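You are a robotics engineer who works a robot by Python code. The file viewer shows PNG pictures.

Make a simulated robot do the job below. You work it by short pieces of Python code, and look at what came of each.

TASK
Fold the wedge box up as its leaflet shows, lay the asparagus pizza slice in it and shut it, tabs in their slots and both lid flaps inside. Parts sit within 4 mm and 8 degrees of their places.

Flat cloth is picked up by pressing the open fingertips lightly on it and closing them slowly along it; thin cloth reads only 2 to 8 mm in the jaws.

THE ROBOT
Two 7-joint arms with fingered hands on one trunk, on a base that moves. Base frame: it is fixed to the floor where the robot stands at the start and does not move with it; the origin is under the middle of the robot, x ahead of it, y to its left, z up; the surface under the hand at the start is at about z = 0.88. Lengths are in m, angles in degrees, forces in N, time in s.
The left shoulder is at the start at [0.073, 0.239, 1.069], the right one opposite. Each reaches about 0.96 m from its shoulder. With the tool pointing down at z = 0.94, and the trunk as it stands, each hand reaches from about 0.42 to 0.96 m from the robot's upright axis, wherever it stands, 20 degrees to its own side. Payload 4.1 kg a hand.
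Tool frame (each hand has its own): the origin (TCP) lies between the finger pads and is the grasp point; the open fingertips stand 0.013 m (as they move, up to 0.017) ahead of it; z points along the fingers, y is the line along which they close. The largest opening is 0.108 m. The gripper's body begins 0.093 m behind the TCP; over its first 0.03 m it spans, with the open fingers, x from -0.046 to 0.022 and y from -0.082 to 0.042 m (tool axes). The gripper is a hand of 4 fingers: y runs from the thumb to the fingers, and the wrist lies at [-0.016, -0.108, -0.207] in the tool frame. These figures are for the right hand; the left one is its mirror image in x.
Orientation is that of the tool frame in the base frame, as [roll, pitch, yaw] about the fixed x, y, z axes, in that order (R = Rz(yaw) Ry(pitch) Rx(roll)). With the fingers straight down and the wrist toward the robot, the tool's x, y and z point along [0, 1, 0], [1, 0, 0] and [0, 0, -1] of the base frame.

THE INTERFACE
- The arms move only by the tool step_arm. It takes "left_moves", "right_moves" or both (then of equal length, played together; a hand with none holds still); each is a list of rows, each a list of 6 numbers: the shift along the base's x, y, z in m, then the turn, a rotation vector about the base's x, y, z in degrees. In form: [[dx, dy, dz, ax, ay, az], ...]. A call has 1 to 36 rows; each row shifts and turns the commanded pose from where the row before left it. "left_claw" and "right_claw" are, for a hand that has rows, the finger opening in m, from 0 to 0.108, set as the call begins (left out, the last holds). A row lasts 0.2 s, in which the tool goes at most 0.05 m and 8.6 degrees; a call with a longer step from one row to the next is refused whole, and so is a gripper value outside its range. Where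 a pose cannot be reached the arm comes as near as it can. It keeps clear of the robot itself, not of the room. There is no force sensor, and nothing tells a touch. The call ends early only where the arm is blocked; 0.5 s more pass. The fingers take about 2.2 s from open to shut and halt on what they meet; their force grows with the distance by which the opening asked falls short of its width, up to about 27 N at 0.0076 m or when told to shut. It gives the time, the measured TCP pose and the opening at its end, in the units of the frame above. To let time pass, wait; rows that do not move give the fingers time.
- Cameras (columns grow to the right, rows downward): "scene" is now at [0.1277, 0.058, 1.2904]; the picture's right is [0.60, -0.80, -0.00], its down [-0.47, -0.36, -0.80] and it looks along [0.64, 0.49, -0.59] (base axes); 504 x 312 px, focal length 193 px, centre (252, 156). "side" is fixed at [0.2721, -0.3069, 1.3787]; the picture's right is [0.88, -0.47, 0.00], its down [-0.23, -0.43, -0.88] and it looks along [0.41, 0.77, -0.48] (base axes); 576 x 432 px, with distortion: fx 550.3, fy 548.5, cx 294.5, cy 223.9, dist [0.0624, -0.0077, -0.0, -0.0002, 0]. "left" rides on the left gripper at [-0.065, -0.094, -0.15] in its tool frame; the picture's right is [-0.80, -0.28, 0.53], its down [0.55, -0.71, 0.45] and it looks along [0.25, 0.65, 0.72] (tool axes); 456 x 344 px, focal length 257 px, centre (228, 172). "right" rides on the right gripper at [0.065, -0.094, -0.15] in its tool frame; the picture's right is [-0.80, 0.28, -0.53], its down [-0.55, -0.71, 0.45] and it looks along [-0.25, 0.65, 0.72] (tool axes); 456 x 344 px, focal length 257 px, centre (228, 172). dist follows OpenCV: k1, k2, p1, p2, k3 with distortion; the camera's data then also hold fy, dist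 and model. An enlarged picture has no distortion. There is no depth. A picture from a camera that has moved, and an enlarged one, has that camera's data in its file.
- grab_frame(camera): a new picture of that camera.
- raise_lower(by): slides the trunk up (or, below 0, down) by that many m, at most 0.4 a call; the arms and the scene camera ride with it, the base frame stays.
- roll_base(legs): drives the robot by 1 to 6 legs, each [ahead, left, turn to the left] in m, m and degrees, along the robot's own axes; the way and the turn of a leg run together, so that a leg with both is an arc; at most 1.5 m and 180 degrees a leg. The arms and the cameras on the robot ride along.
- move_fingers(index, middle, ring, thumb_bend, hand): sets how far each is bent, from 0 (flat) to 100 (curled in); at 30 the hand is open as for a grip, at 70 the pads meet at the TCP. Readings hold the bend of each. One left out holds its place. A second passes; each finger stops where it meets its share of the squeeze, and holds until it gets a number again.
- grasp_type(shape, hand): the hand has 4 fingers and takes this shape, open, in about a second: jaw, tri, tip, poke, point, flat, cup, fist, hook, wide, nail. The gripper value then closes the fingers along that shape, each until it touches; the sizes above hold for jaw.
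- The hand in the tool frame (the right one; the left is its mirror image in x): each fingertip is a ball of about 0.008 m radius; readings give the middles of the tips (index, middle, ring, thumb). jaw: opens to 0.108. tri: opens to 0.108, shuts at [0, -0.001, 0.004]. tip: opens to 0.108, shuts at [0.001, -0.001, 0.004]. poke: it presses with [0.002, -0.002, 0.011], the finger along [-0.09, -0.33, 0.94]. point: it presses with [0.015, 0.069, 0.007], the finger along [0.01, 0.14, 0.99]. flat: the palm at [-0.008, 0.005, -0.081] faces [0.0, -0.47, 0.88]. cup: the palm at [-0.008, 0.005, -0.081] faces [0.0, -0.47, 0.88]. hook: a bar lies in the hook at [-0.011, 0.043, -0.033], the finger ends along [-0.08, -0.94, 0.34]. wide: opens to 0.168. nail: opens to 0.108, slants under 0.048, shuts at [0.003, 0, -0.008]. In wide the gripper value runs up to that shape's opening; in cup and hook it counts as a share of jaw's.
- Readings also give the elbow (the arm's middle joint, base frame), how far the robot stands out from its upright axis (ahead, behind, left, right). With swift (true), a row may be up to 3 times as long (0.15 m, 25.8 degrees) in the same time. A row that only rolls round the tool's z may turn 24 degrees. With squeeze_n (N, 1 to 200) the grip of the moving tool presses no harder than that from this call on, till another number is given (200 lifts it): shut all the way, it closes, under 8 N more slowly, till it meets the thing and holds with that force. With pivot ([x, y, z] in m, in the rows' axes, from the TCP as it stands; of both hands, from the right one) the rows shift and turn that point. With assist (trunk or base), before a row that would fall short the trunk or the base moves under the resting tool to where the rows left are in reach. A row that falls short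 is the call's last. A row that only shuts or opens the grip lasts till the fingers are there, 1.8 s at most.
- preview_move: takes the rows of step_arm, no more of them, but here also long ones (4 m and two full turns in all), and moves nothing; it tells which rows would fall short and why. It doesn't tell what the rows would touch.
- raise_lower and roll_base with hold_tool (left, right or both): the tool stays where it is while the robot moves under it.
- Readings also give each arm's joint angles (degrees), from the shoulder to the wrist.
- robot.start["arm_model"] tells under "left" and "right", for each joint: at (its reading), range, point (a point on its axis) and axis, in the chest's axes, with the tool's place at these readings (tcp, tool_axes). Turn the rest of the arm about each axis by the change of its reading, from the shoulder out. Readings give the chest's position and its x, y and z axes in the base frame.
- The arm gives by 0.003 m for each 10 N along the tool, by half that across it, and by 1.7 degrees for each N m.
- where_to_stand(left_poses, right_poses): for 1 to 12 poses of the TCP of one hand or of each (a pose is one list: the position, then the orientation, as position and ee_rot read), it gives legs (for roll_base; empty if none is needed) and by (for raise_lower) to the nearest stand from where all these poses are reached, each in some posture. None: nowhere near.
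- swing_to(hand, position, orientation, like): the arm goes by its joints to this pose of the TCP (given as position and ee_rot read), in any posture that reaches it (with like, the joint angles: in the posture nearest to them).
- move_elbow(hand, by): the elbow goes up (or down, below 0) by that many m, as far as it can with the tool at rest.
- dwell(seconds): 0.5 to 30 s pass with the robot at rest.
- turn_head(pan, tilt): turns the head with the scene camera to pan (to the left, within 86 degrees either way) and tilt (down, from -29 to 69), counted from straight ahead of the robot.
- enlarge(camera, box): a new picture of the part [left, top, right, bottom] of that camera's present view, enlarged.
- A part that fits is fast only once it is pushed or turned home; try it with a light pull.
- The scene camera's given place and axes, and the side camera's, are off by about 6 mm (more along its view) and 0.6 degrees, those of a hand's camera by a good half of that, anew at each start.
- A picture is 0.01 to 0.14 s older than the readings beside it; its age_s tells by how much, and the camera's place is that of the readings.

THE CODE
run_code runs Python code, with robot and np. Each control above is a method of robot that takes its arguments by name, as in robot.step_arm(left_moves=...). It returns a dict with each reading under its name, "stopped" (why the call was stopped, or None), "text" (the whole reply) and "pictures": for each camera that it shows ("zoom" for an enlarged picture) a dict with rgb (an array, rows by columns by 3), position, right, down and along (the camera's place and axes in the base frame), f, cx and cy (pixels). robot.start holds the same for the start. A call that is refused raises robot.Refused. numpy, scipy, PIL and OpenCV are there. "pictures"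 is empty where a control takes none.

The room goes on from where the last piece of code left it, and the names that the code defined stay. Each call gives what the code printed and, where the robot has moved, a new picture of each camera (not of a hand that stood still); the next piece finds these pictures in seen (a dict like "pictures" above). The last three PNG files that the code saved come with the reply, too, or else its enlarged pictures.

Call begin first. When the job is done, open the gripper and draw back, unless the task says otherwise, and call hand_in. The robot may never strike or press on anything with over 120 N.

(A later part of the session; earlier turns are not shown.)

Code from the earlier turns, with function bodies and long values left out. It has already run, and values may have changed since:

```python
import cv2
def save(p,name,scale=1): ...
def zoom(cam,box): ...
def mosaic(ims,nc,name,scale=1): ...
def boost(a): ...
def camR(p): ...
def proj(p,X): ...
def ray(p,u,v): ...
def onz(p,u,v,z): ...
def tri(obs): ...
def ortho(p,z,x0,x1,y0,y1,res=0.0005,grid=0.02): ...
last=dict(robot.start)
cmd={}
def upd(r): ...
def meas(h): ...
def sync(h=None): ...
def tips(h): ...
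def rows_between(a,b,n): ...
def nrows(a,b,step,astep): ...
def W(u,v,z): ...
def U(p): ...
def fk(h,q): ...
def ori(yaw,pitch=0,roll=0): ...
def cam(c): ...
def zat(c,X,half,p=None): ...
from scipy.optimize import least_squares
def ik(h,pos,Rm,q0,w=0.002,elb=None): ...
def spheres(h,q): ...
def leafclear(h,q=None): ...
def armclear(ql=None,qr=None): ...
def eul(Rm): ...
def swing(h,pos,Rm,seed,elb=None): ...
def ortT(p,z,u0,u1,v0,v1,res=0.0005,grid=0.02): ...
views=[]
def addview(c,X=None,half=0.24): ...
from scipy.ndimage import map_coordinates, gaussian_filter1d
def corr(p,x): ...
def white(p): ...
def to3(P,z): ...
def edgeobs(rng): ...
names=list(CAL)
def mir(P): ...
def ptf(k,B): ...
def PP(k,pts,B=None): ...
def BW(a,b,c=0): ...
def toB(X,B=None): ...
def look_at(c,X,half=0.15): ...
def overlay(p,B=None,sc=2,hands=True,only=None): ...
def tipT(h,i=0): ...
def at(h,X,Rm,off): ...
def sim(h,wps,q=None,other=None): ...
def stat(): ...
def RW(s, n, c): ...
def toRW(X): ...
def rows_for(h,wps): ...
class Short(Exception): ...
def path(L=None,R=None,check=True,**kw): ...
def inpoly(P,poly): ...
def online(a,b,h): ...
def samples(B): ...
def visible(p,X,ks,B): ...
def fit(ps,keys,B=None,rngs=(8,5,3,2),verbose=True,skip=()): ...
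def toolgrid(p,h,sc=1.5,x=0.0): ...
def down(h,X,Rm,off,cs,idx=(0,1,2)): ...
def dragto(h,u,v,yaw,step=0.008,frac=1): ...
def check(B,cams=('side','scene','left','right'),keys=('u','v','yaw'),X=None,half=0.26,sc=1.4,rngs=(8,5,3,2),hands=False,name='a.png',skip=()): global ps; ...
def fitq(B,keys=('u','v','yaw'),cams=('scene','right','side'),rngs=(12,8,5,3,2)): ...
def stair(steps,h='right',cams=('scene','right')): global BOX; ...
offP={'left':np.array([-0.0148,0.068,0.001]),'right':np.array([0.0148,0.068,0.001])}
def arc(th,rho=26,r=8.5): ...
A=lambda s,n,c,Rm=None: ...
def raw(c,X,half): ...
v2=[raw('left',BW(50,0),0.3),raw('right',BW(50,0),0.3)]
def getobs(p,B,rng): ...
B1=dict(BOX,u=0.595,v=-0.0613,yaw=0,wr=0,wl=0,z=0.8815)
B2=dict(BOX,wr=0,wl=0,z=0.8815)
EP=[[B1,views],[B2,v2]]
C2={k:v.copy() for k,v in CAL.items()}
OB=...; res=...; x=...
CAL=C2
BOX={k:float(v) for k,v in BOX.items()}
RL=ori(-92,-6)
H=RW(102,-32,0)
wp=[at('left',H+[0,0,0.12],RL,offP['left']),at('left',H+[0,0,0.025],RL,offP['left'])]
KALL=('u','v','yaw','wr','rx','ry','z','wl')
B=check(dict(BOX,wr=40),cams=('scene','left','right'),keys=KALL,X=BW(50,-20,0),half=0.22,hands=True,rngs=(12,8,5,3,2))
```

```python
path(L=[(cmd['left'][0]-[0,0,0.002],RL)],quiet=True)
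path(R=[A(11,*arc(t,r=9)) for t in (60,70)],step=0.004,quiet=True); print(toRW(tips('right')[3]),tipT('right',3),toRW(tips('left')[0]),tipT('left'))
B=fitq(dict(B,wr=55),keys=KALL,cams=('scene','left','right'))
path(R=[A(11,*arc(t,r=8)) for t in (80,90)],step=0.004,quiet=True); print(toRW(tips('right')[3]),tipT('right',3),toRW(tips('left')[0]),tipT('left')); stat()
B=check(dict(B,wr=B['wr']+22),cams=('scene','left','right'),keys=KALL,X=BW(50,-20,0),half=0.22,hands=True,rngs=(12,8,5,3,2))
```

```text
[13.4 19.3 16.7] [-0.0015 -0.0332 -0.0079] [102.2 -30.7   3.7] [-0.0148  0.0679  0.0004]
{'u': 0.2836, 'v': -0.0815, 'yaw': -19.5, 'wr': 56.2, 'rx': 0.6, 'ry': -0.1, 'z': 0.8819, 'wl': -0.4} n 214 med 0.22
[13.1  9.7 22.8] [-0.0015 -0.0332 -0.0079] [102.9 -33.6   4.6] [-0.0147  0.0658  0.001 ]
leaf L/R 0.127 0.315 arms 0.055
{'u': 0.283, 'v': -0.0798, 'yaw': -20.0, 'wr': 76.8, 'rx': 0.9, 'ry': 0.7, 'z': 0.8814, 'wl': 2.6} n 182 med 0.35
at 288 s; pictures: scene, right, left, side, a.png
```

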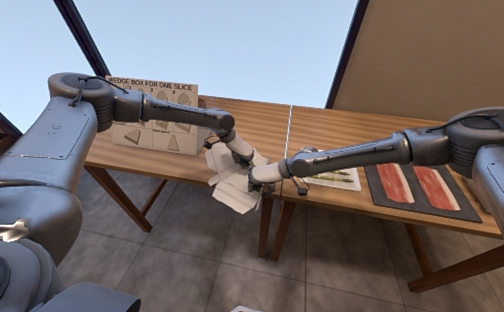

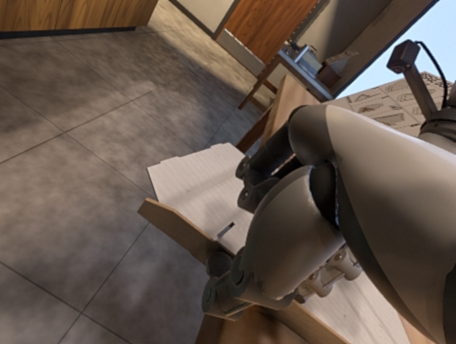

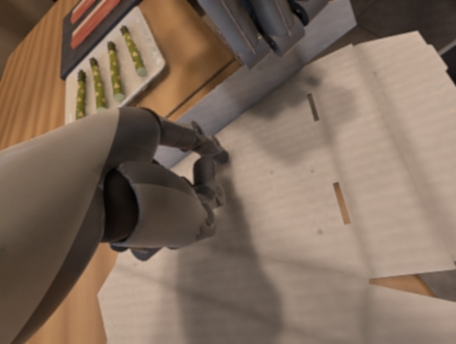

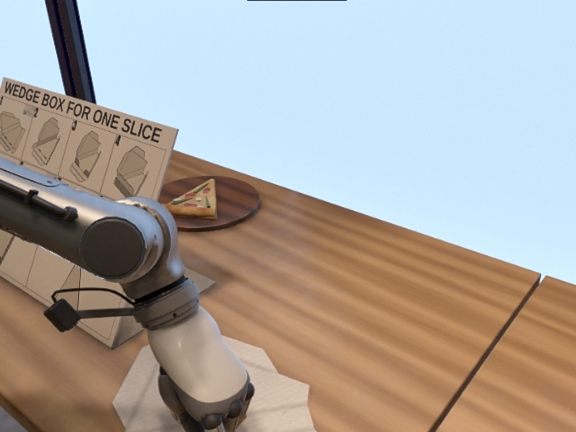

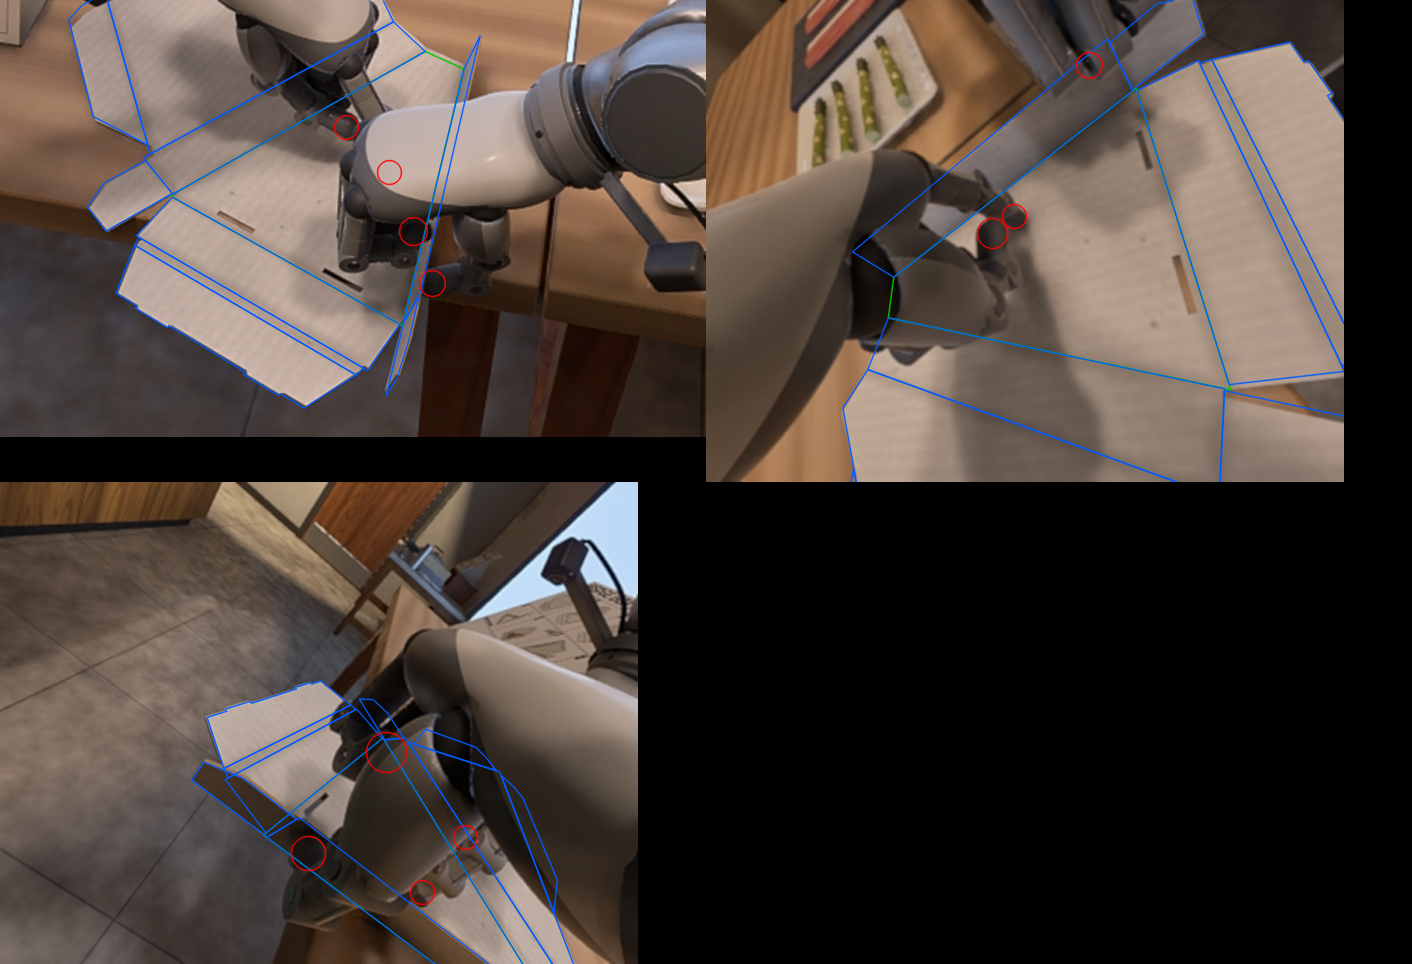

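```python
BOX=dict(B,rx=0,ry=0,z=0.8825,wl=0)
path(R=[A(11,50,24)],step=0.008,quiet=True); upd(robot.dwell(seconds=1))
for w in (35,50,62): fitq(dict(BOX,wr=w),keys=('u','v','yaw','wr'),cams=('scene','left','right'),rngs=(6,4,2))
B=check(dict(BOX,wr=50),cams=('scene','left','right'),keys=('u','v','yaw','wr','er'),X=BW(50,-20,0),half=0.22,hands=True)
```

```text
{'u': 0.2838, 'v': -0.0809, 'yaw': -20.1, 'wr': 42.4} n 255 med 0.43
{'u': 0.2838, 'v': -0.0809, 'yaw': -20.2, 'wr': 42.5} n 255 med 0.41
{'u': 0.2838, 'v': -0.0806, 'yaw': -20.3, 'wr': 72.7} n 231 med 0.57
{'u': 0.2838, 'v': -0.0807, 'yaw': -20.2, 'wr': 42.7, 'er': -1.2} n 244 med 0.39
at 291 s; pictures: scene, right, left, side, a.png
```

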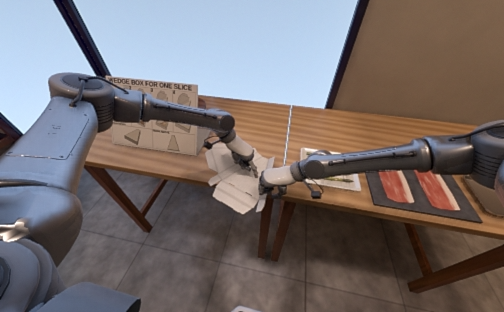

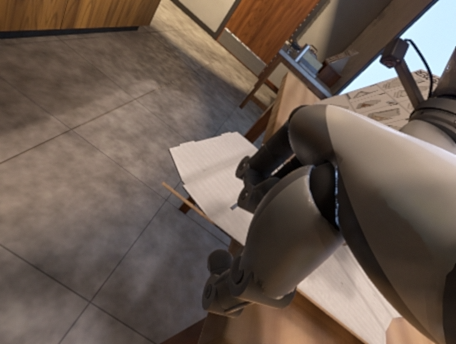

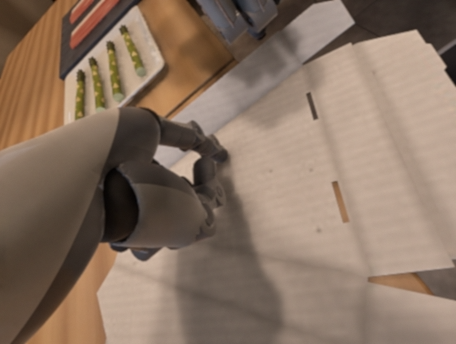

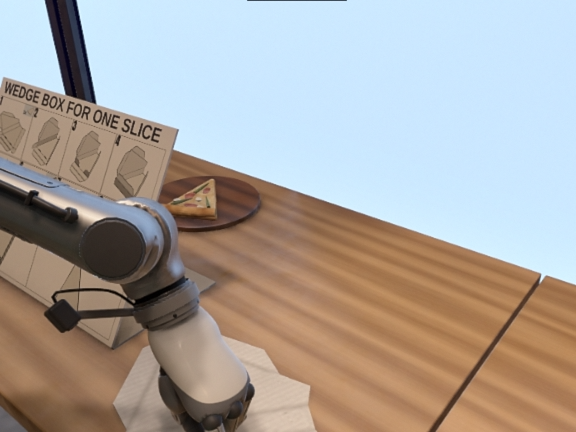

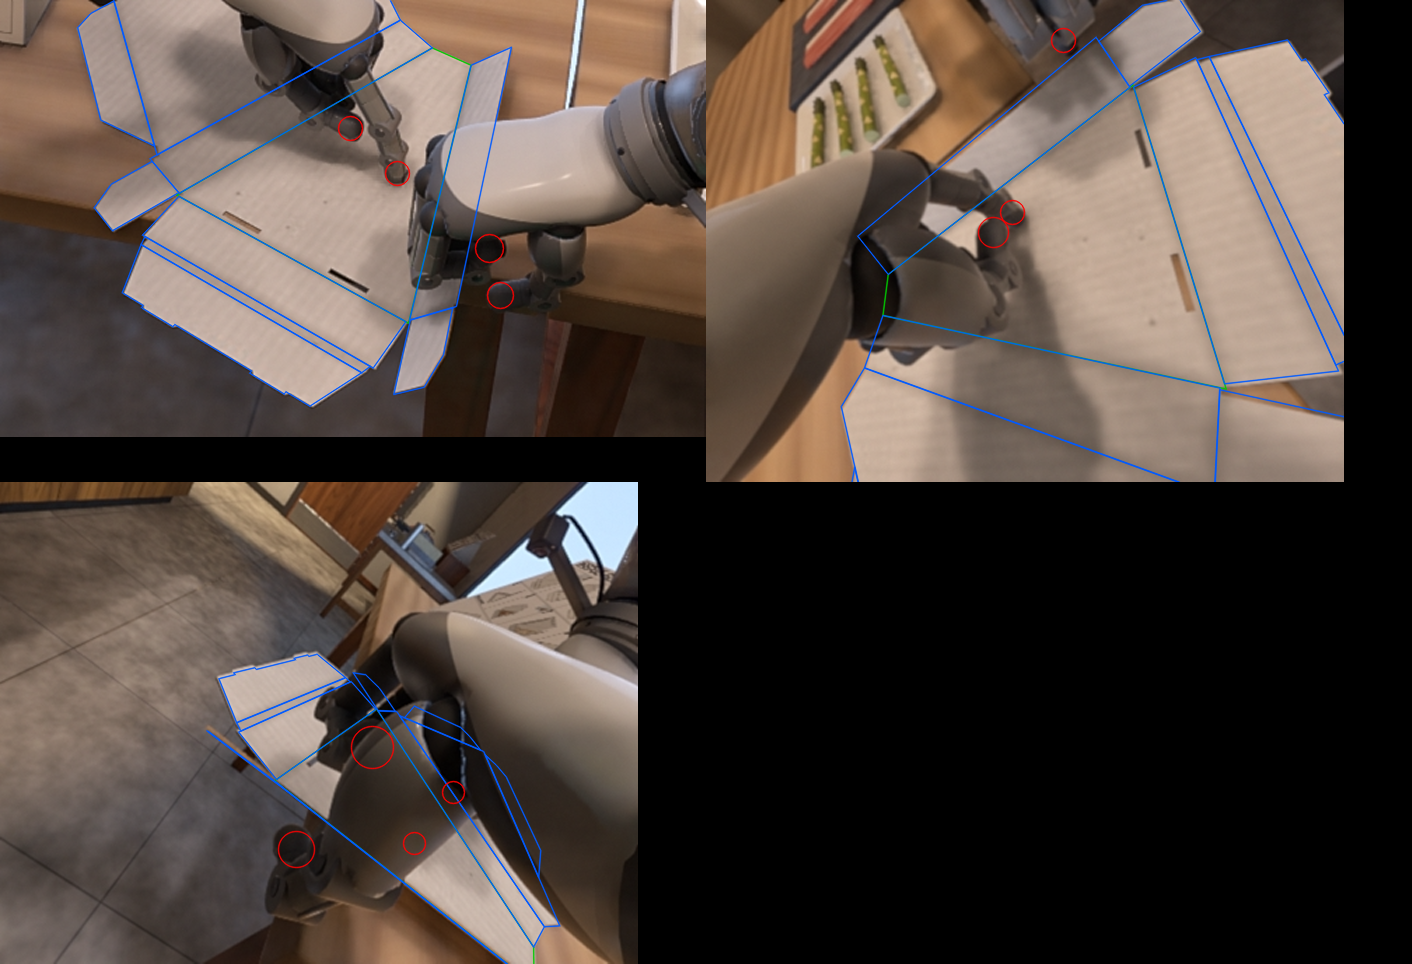

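```python
BOX=dict(B,er=0)
path(R=[A(11,70,30),(W(0.30,-0.33,1.0),ori(88,8))],quiet=True)
upd(robot.grasp_type(shape='point',hand='right'))
path(L=[(cmd['left'][0]+[0,0,0.02],RL)],quiet=True)
H=RW(92,-50,0)
path(L=[at('left',H+[0,0,0.02],RL,offP['left'])],quiet=True); down('left',H,RL,offP['left'],[6,0],idx=(0,))
RR=ori(88,8)
AP=lambda s,n,c: at('right',RW(s,n,c),RR,offP['right'])
path(R=[AP(88,50,70),AP(88,50,14)]); stat(); print(tipT('right'),toRW(tips('right')[0]))
path(R=[AP(88,30,14),AP(88,20,17)]+[AP(88,*arc(t,27,7)) for t in (70,80,90,100)],step=0.005); print(tipT('right'),toRW(tips('right')[0])); stat()
B=check(dict(BOX,wr=90),cams=('scene','left','right'),keys=('u','v','yaw','wr'),X=BW(50,-20,0),half=0.22,hands=True)
```

```text
6 [7.4] [-0.   0.9  0.8]
0 [5.5] [0.3 0.8 3.9]
right at [ 0.4382 -0.122   0.8871] err mm [ 1.3  0.4 -0.9] deg [-0.2  0.   0.2] open 0.0 elbow [0.4128, -0.526, 1.2582]
leaf L/R 0.121 0.402 arms 0.137
[0.0153 0.0678 0.0004] [88.7 50.4 13.4]
right at [ 0.4215 -0.0781  0.9023] err mm [ 2.5 -0.1  0.5] deg [-0.3 -0.   0.2] open 0.1037 elbow [0.4193, -0.4877, 1.2762]
[0.0147 0.0661 0.0005] [90.1  5.1 28.2]
leaf L/R 0.122 0.359 arms 0.09
{'u': 0.283, 'v': -0.0798, 'yaw': -20.4, 'wr': 94.8} n 253 med 0.38
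at 303 s; pictures: scene, right, left, side, a.png
```

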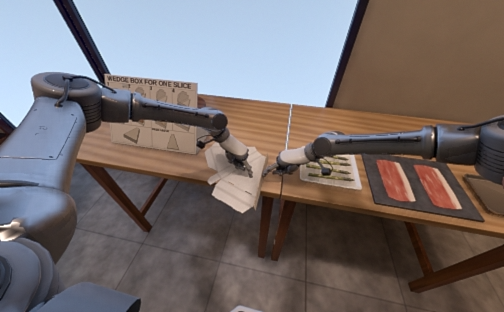

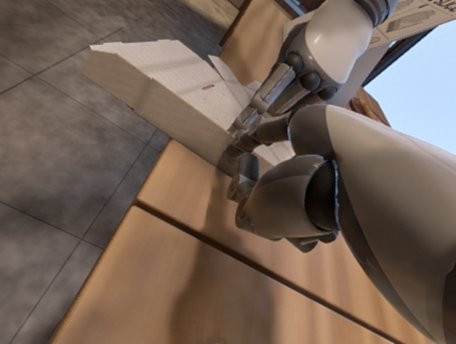

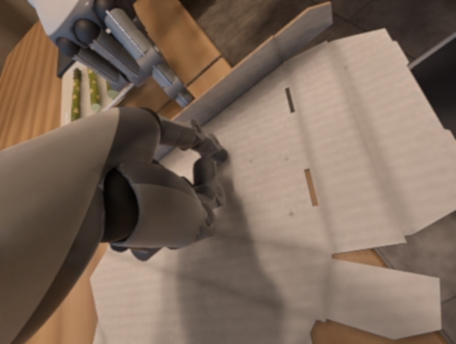

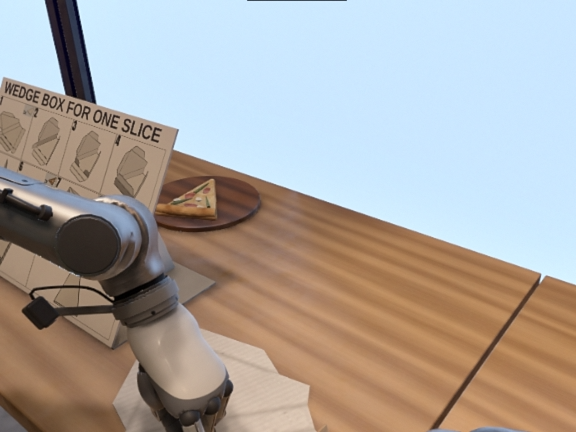

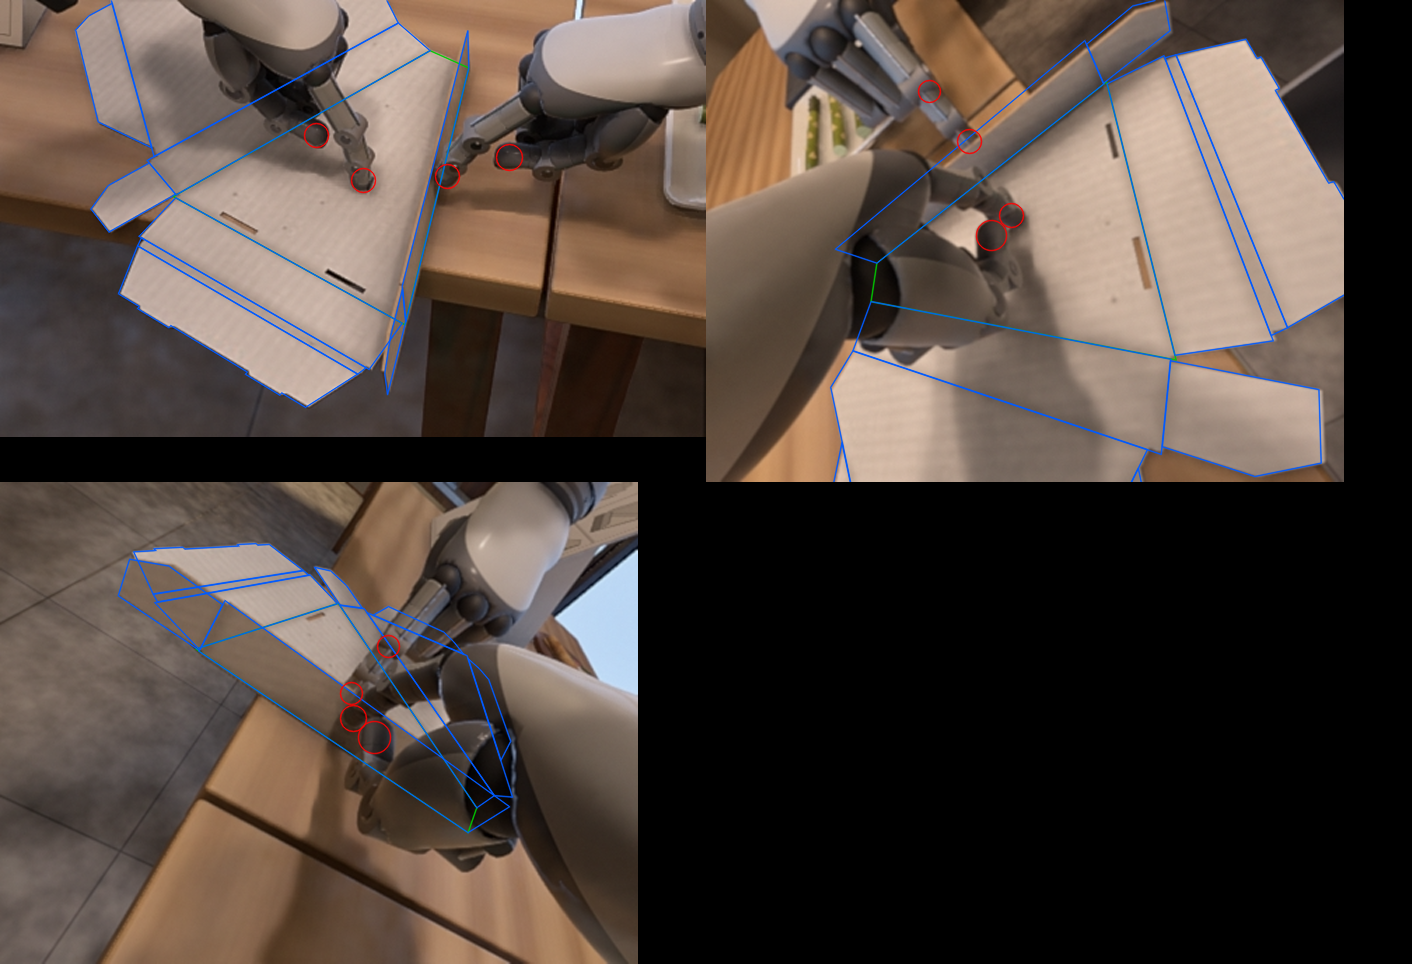

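```python
BOX=dict(B)
path(R=[AP(88,*arc(t,27,7)) for t in (110,120)],step=0.005); print(tipT('right'),toRW(tips('right')[0]))
B=check(dict(BOX,wr=118),cams=('scene','left','right'),keys=('u','v','yaw','wr'),X=BW(50,-20,0),half=0.2,hands=True,name='b.png')
path(R=[AP(88,*arc(t,27,7)) for t in (100,80)]+[AP(88,40,30)],step=0.008,quiet=True); upd(robot.dwell(seconds=1))
B=check(dict(B,wr=80),cams=('scene','left','right'),keys=('u','v','yaw','wr'),X=BW(50,-20,0),half=0.2,hands=True)
```

```text
right at [ 0.4172 -0.0688  0.9012] err mm [ 3.  -0.   0.3] deg [-0.3  0.1  0.3] open 0.0 elbow [0.4166, -0.4753, 1.2741]
[0.0152 0.0687 0.0001] [90.  -6.9 28. ]
{'u': 0.2828, 'v': -0.0801, 'yaw': -20.6, 'wr': 124.1} n 253 med 0.46
{'u': 0.2829, 'v': -0.0801, 'yaw': -20.4, 'wr': 77.9} n 278 med 0.55
at 307 s; pictures: scene, right, left, side, b.png, a.png
```

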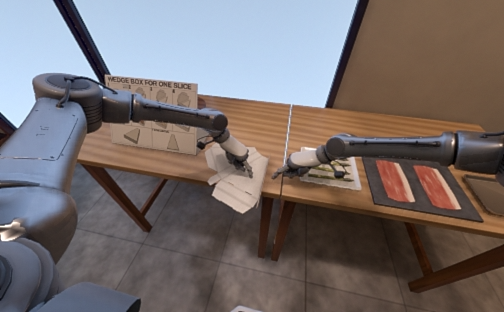

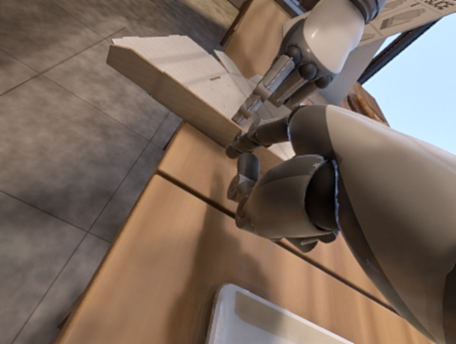

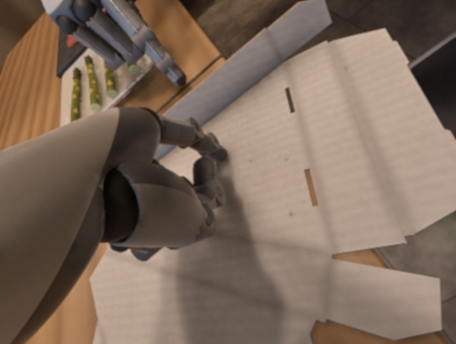

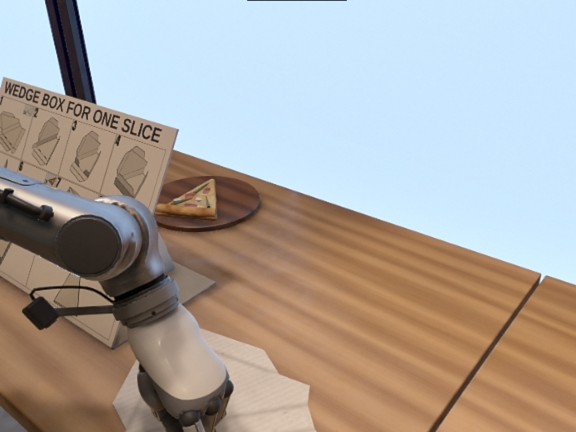

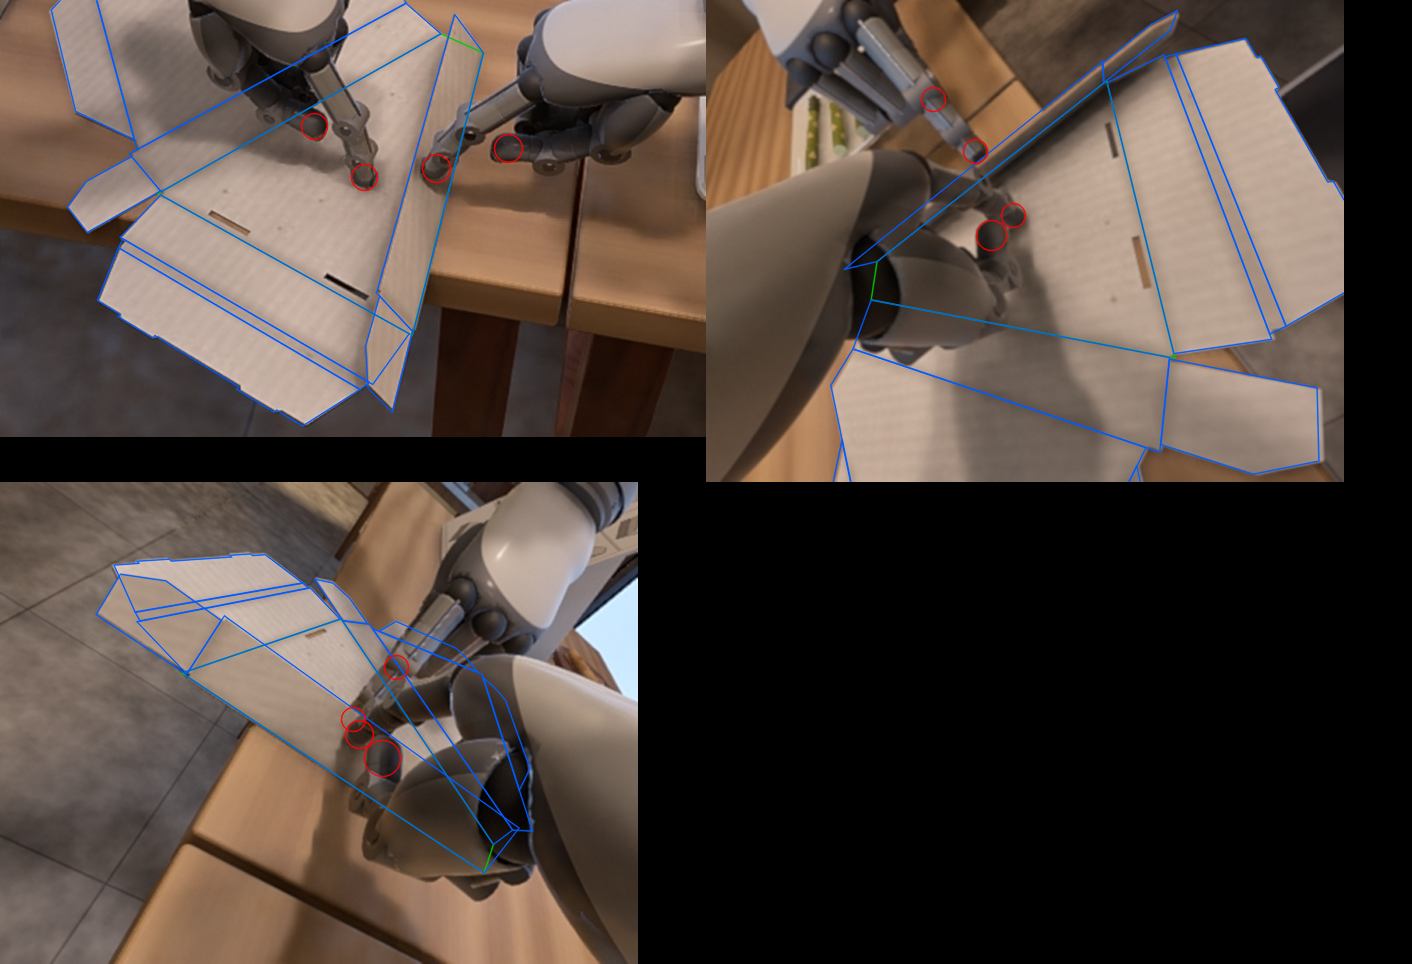

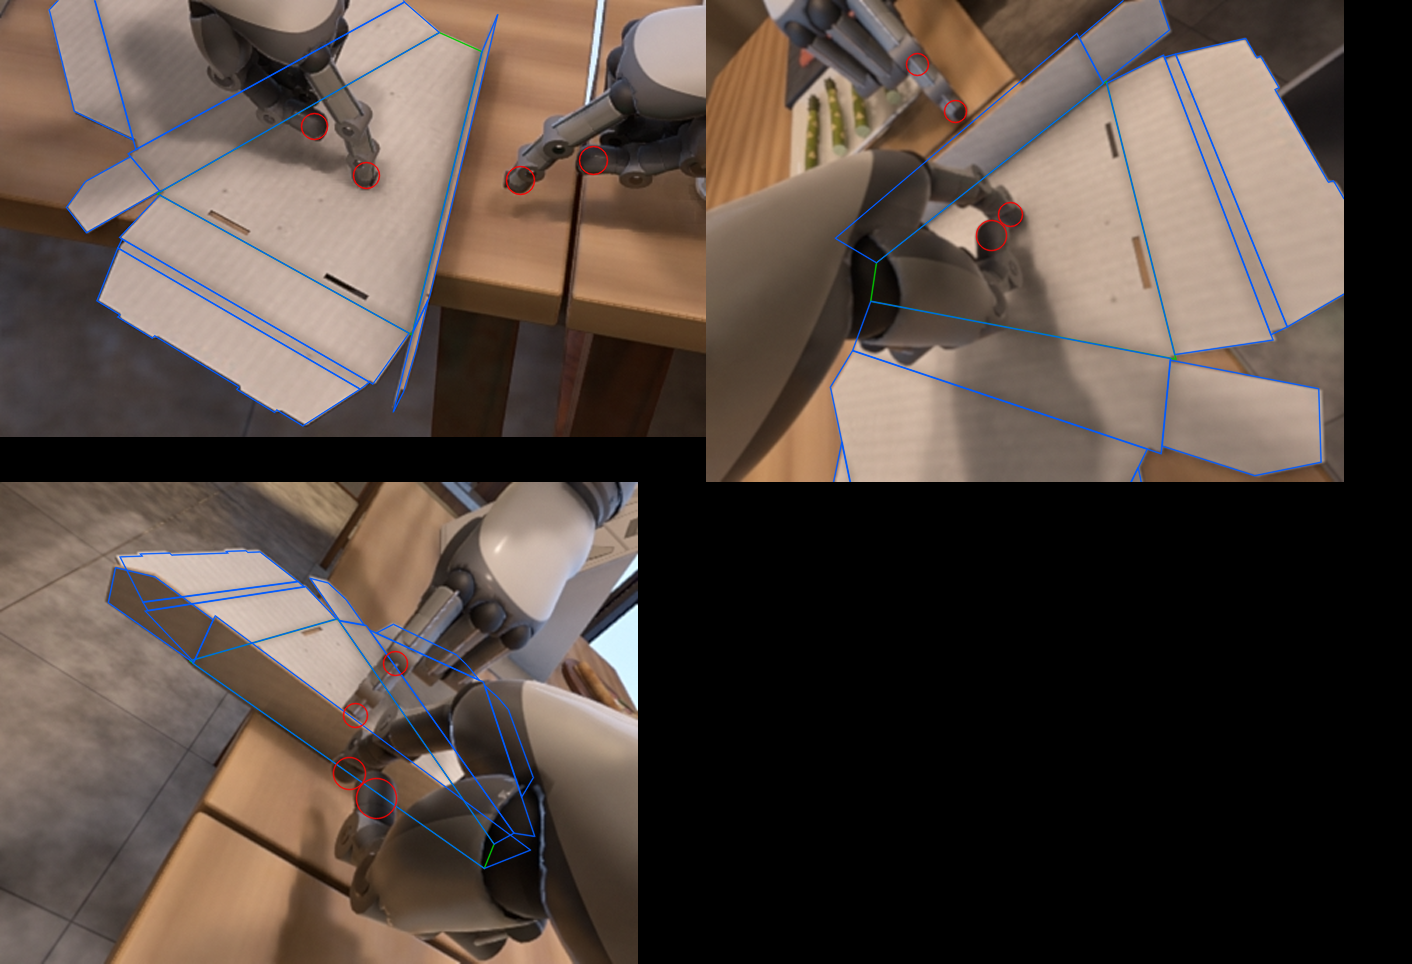

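```python
BOX=dict(B,z=0.8822)
path(R=[AP(88,*arc(t,27,7)) for t in (80,100,115,125,131)],step=0.005); print(tipT('right'),toRW(tips('right')[0]))
B=check(dict(BOX,wr=134),cams=('scene','left','right'),keys=('u','v','yaw','wr'),X=BW(50,-20,0),half=0.2,hands=True,name='b.png')
path(R=[AP(88,*arc(t,27,7)) for t in (110,90)]+[AP(88,40,30),AP(88,70,80)],step=0.008,quiet=True); upd(robot.dwell(seconds=1))
B=check(dict(B,wr=88),cams=('scene','left','right'),keys=('u','v','yaw','wr'),X=BW(50,-40,0),half=0.16,hands=True)
```

```text
right at [ 0.4159 -0.0638  0.8989] err mm [3.5 0.6 0.2] deg [-0.  -0.   0.5] open 0.1037 elbow [0.4177, -0.472, 1.2741]
[ 0.0132  0.0674 -0.0005] [ 92.4 -10.7  26.6]
{'u': 0.2832, 'v': -0.0798, 'yaw': -20.5, 'wr': 130.8} n 267 med 0.4
{'u': 0.2821, 'v': -0.0792, 'yaw': -20.3, 'wr': 84.1} n 196 med 0.28
at 315 s; pictures: scene, right, left, side, b.png, a.png
```

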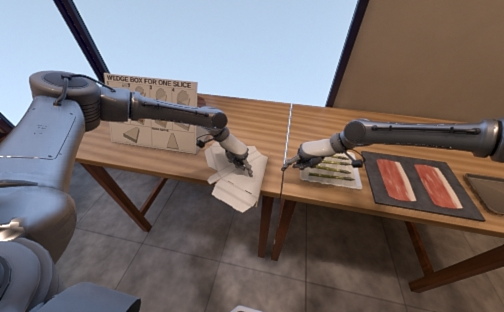

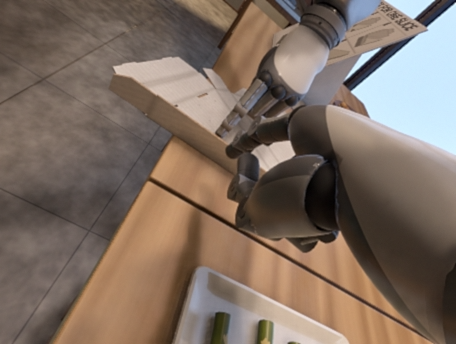

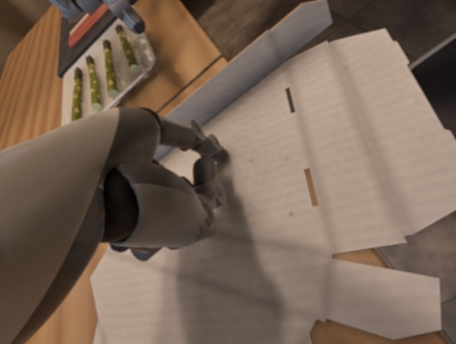

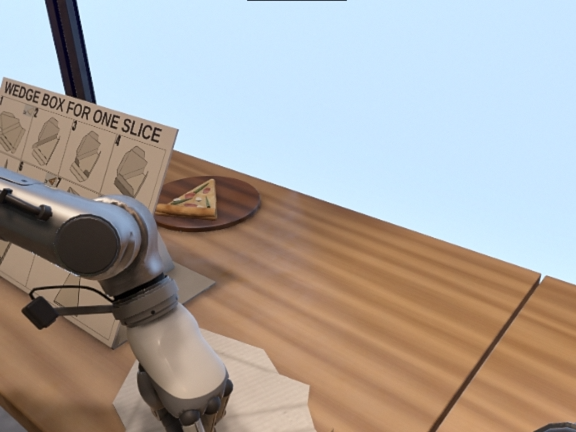

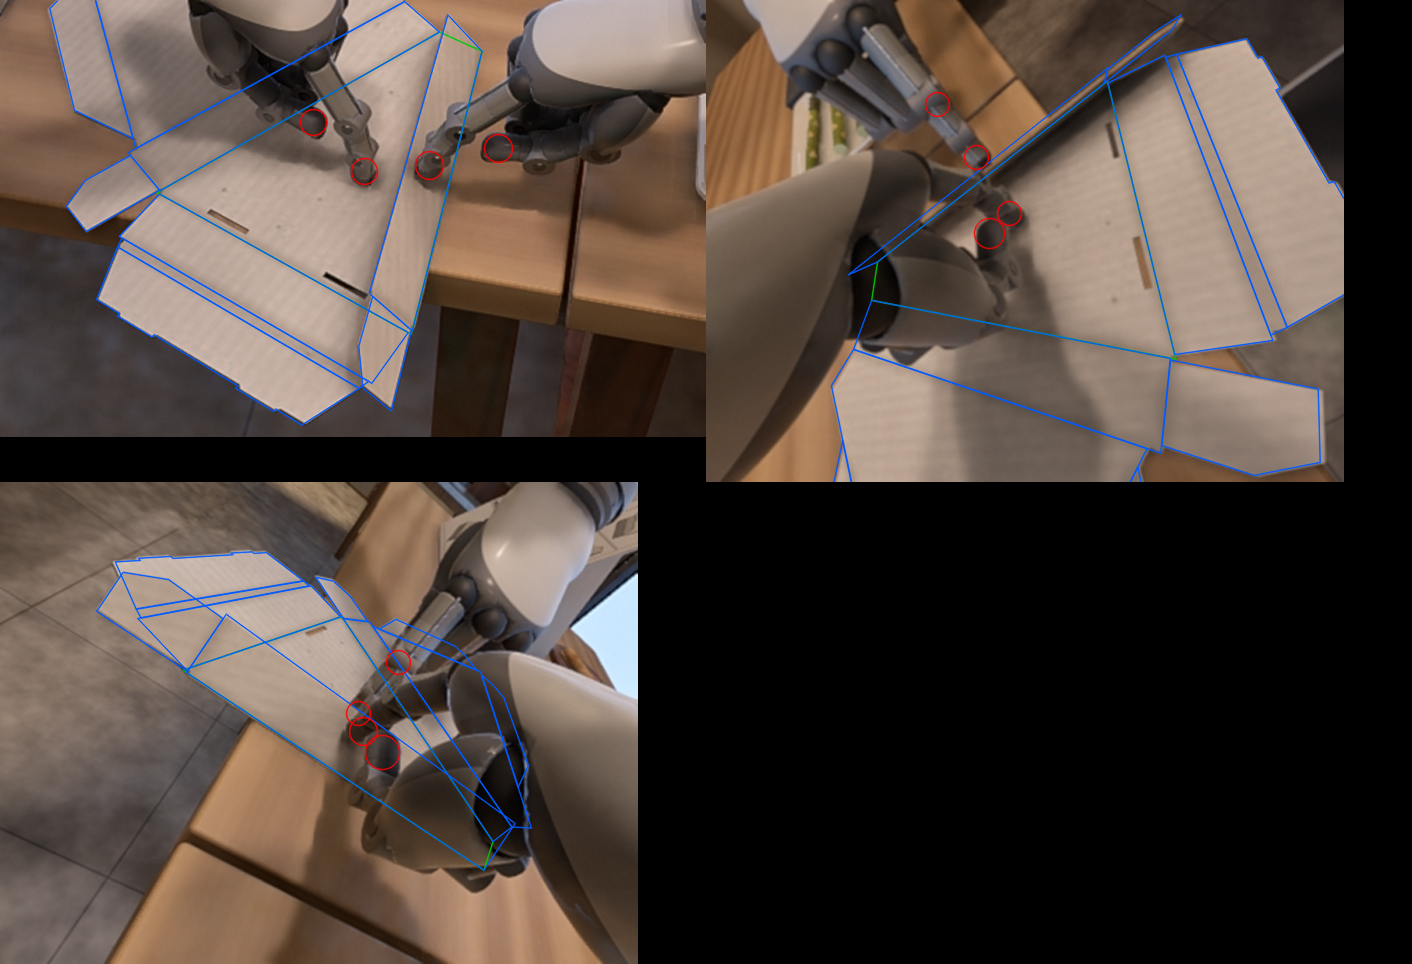

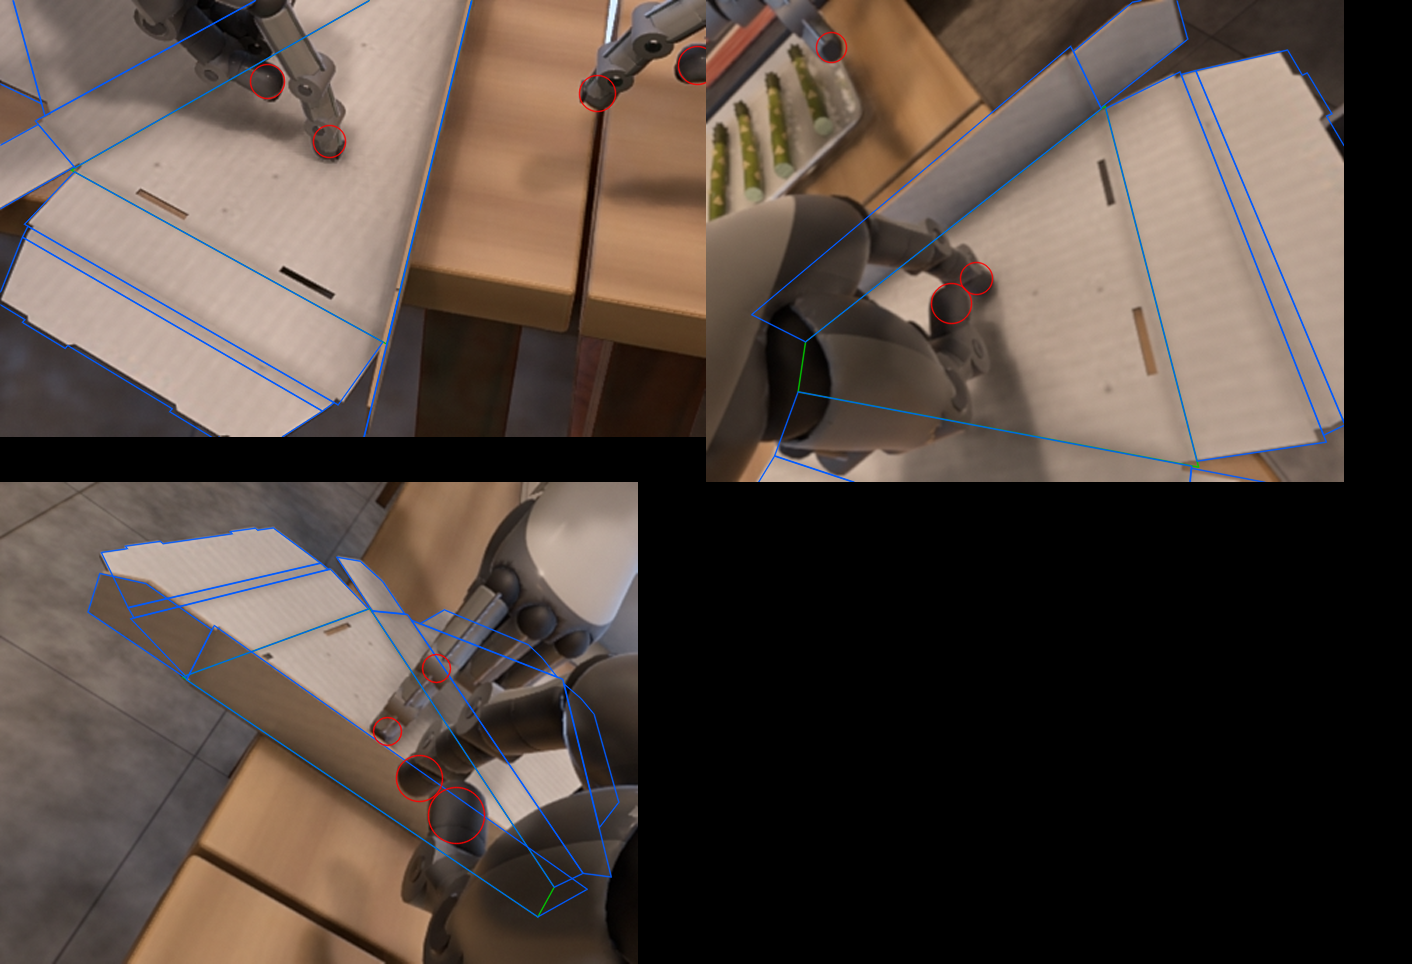

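```python
BOX=dict(B)
path(R=[AP(88,40,30)]+[AP(88,*arc(t,27,7)) for t in (80,100,115,125,135)],step=0.006,quiet=True)
path(R=[AP(88,*arc(t,27,7)) for t in (110,90)]+[AP(88,40,30),AP(88,70,80),(W(0.27,-0.36,1.05),ori(55,0))],step=0.012,quiet=True)
path(L=[(cmd['left'][0]+[0,0,0.09],RL)],quiet=True)
upd(robot.grasp_type(shape='jaw',hand='left'))
BOX=check(dict(BOX,wr=88),cams=('scene','left','right'),keys=('u','v','yaw','wr'),X=BW(60,-20,0),half=0.22,hands=True)
RG=ori(BOX['yaw']+19.3-90,0)
path(L=[(RW(85,0,70),RG)],lclaw=0.04); upd(robot.dwell(seconds=0.5)); print(last['left_fingertips'])
path(L=[(RW(85,0,22),RG)],step=0.01); stat()
mosaic([overlay(look_at(c,RW(85,0,20),0.1),sc=1.5) for c in('scene','right')],2,'b.png')
```

```text
{'u': 0.2836, 'v': -0.0788, 'yaw': -20.3, 'wr': 95.0} n 319 med 0.34
left at [ 0.3758 -0.0181  0.952 ] err mm [-0.8 -0.3 -0.2] deg [-0.2  0.2 -0.2] open 0.0396 elbow [0.0811, 0.2415, 1.3118]
[[-0.009, 0.0283, 0.0037], [0.0087, 0.0278, 0.0044], [0.027, 0.0279, -0.0002], [0.0016, -0.0296, 0.0032]]
left at [ 0.3765 -0.0196  0.9042] err mm [-0.1 -1.8 -0. ] deg [ 0.  -0.1 -0.1] open 0.0396 elbow [0.0867, 0.2365, 1.283]
leaf L/R 0.206 0.521 arms 0.163
at 332 s; pictures: scene, right, left, side, a.png, b.png
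```

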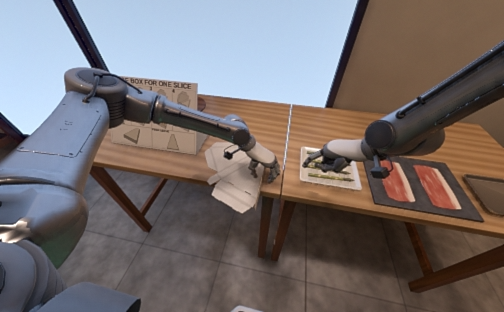

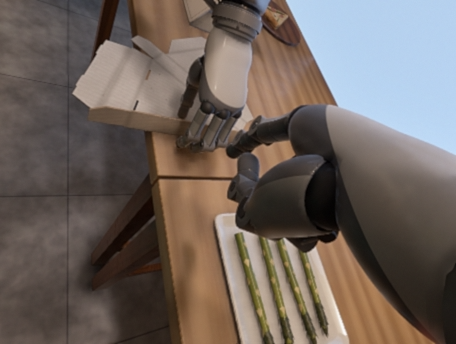

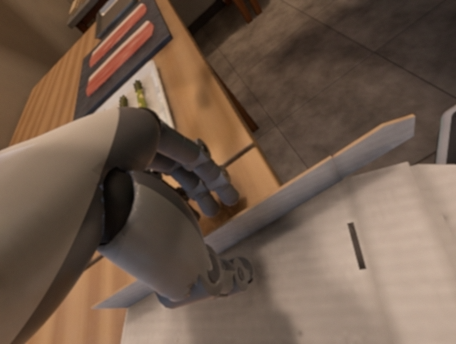

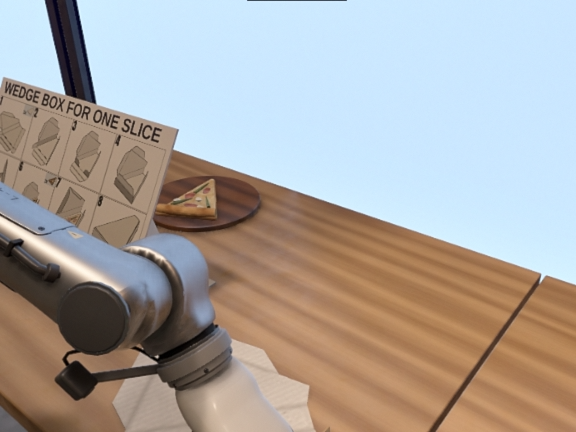

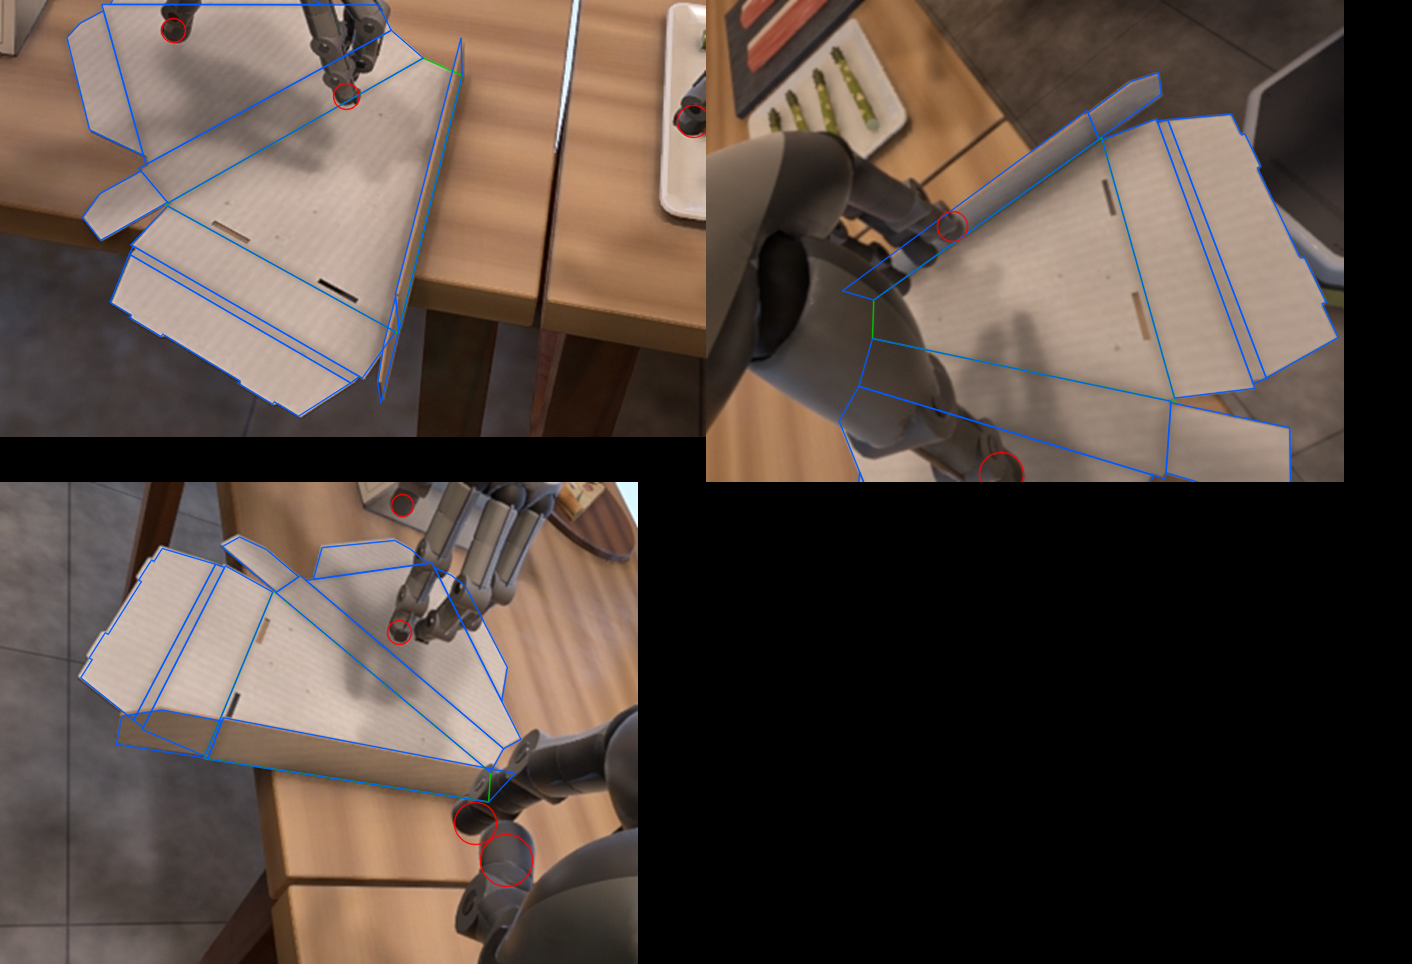

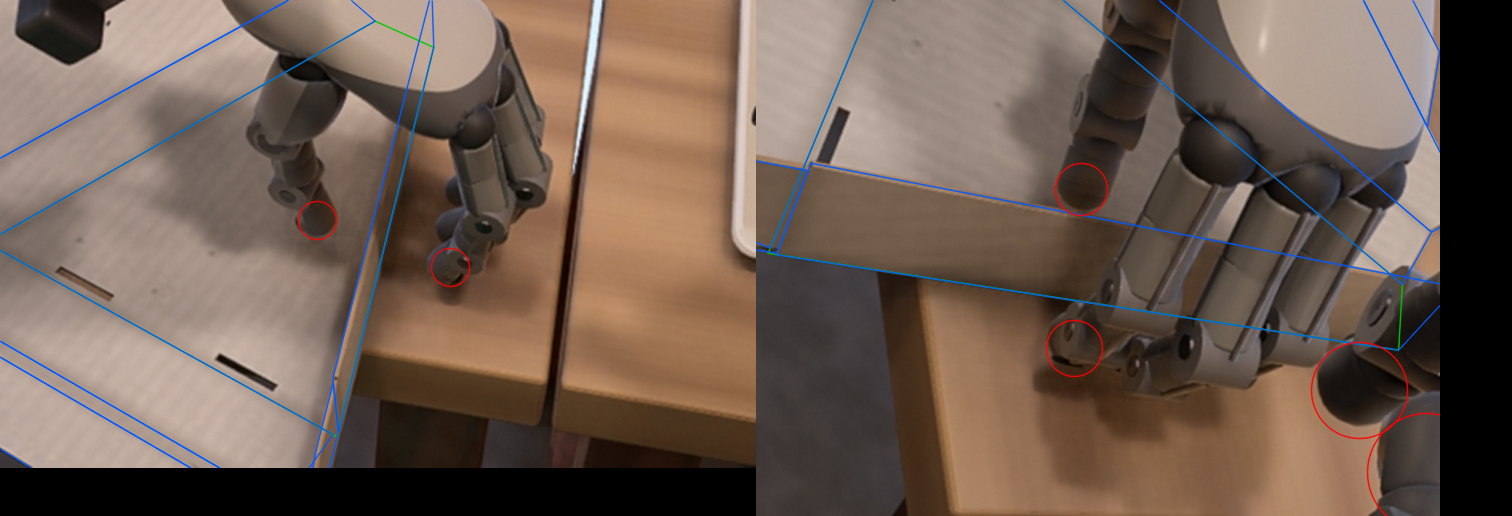

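```python
path(L=[cmd['left']]*3,lclaw=0.0,squeeze_n=12,quiet=True); upd(robot.dwell(seconds=0.7)); print(last['left_opening'],last['left_fingertips'])
BOX=fitq(BOX,keys=('u','v','yaw','wr'),cams=('scene','left','right'),rngs=(6,4,2))
path(L=[(cmd['left'][0]+[0,0,0.002],cmd['left'][1])],quiet=True)
BOX=dragto('left',0.30,-0.135,-10,step=0.012)
BOX=fitq(BOX,keys=('u','v','yaw','wr','z','rx','ry'),cams=('scene','left','right'))
BOX=dragto('left',0.30,-0.14,30,step=0.012); stat()
B=check(BOX,cams=('scene','left','right'),keys=('u','v','yaw','wr','z','rx','ry'),X=BW(60,40,0),half=0.28,rngs=(12,8,5,3,2))
```

```text
0.0 [[-0.0083, 0.0037, 0.004], [0.0092, 0.004, 0.0038], [0.0285, 0.0034, 0.0013], [-0.0012, -0.0096, 0.0033]]
{'u': 0.2799, 'v': -0.0773, 'yaw': -18.5, 'wr': 90.8} n 242 med 0.42
left at [ 0.4255 -0.05    0.9063] err mm [ 0.8 -0.5  0.1] deg [ 0.2  0.5 -0.2] open 0.0005 elbow [0.1286, 0.2022, 1.2924]
{'u': 0.2981, 'v': -0.1363, 'yaw': -9.3, 'wr': 89.5, 'z': 0.8826, 'rx': 0.2, 'ry': -0.0} n 246 med 0.38
left at [0.4319 0.0183 0.9061] err mm [ 1.1  0.  -0.1] deg [ 0.  -0.2 -0.1] open 0.0006 elbow [0.0666, 0.2503, 1.2391]
leaf L/R 0.218 0.52 arms 0.172
{'u': 0.2999, 'v': -0.1373, 'yaw': 29.6, 'wr': 91.2, 'z': 0.8836, 'rx': -0.5, 'ry': -0.7} n 307 med 0.31
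at 342 s; pictures: scene, left, side, a.png
```

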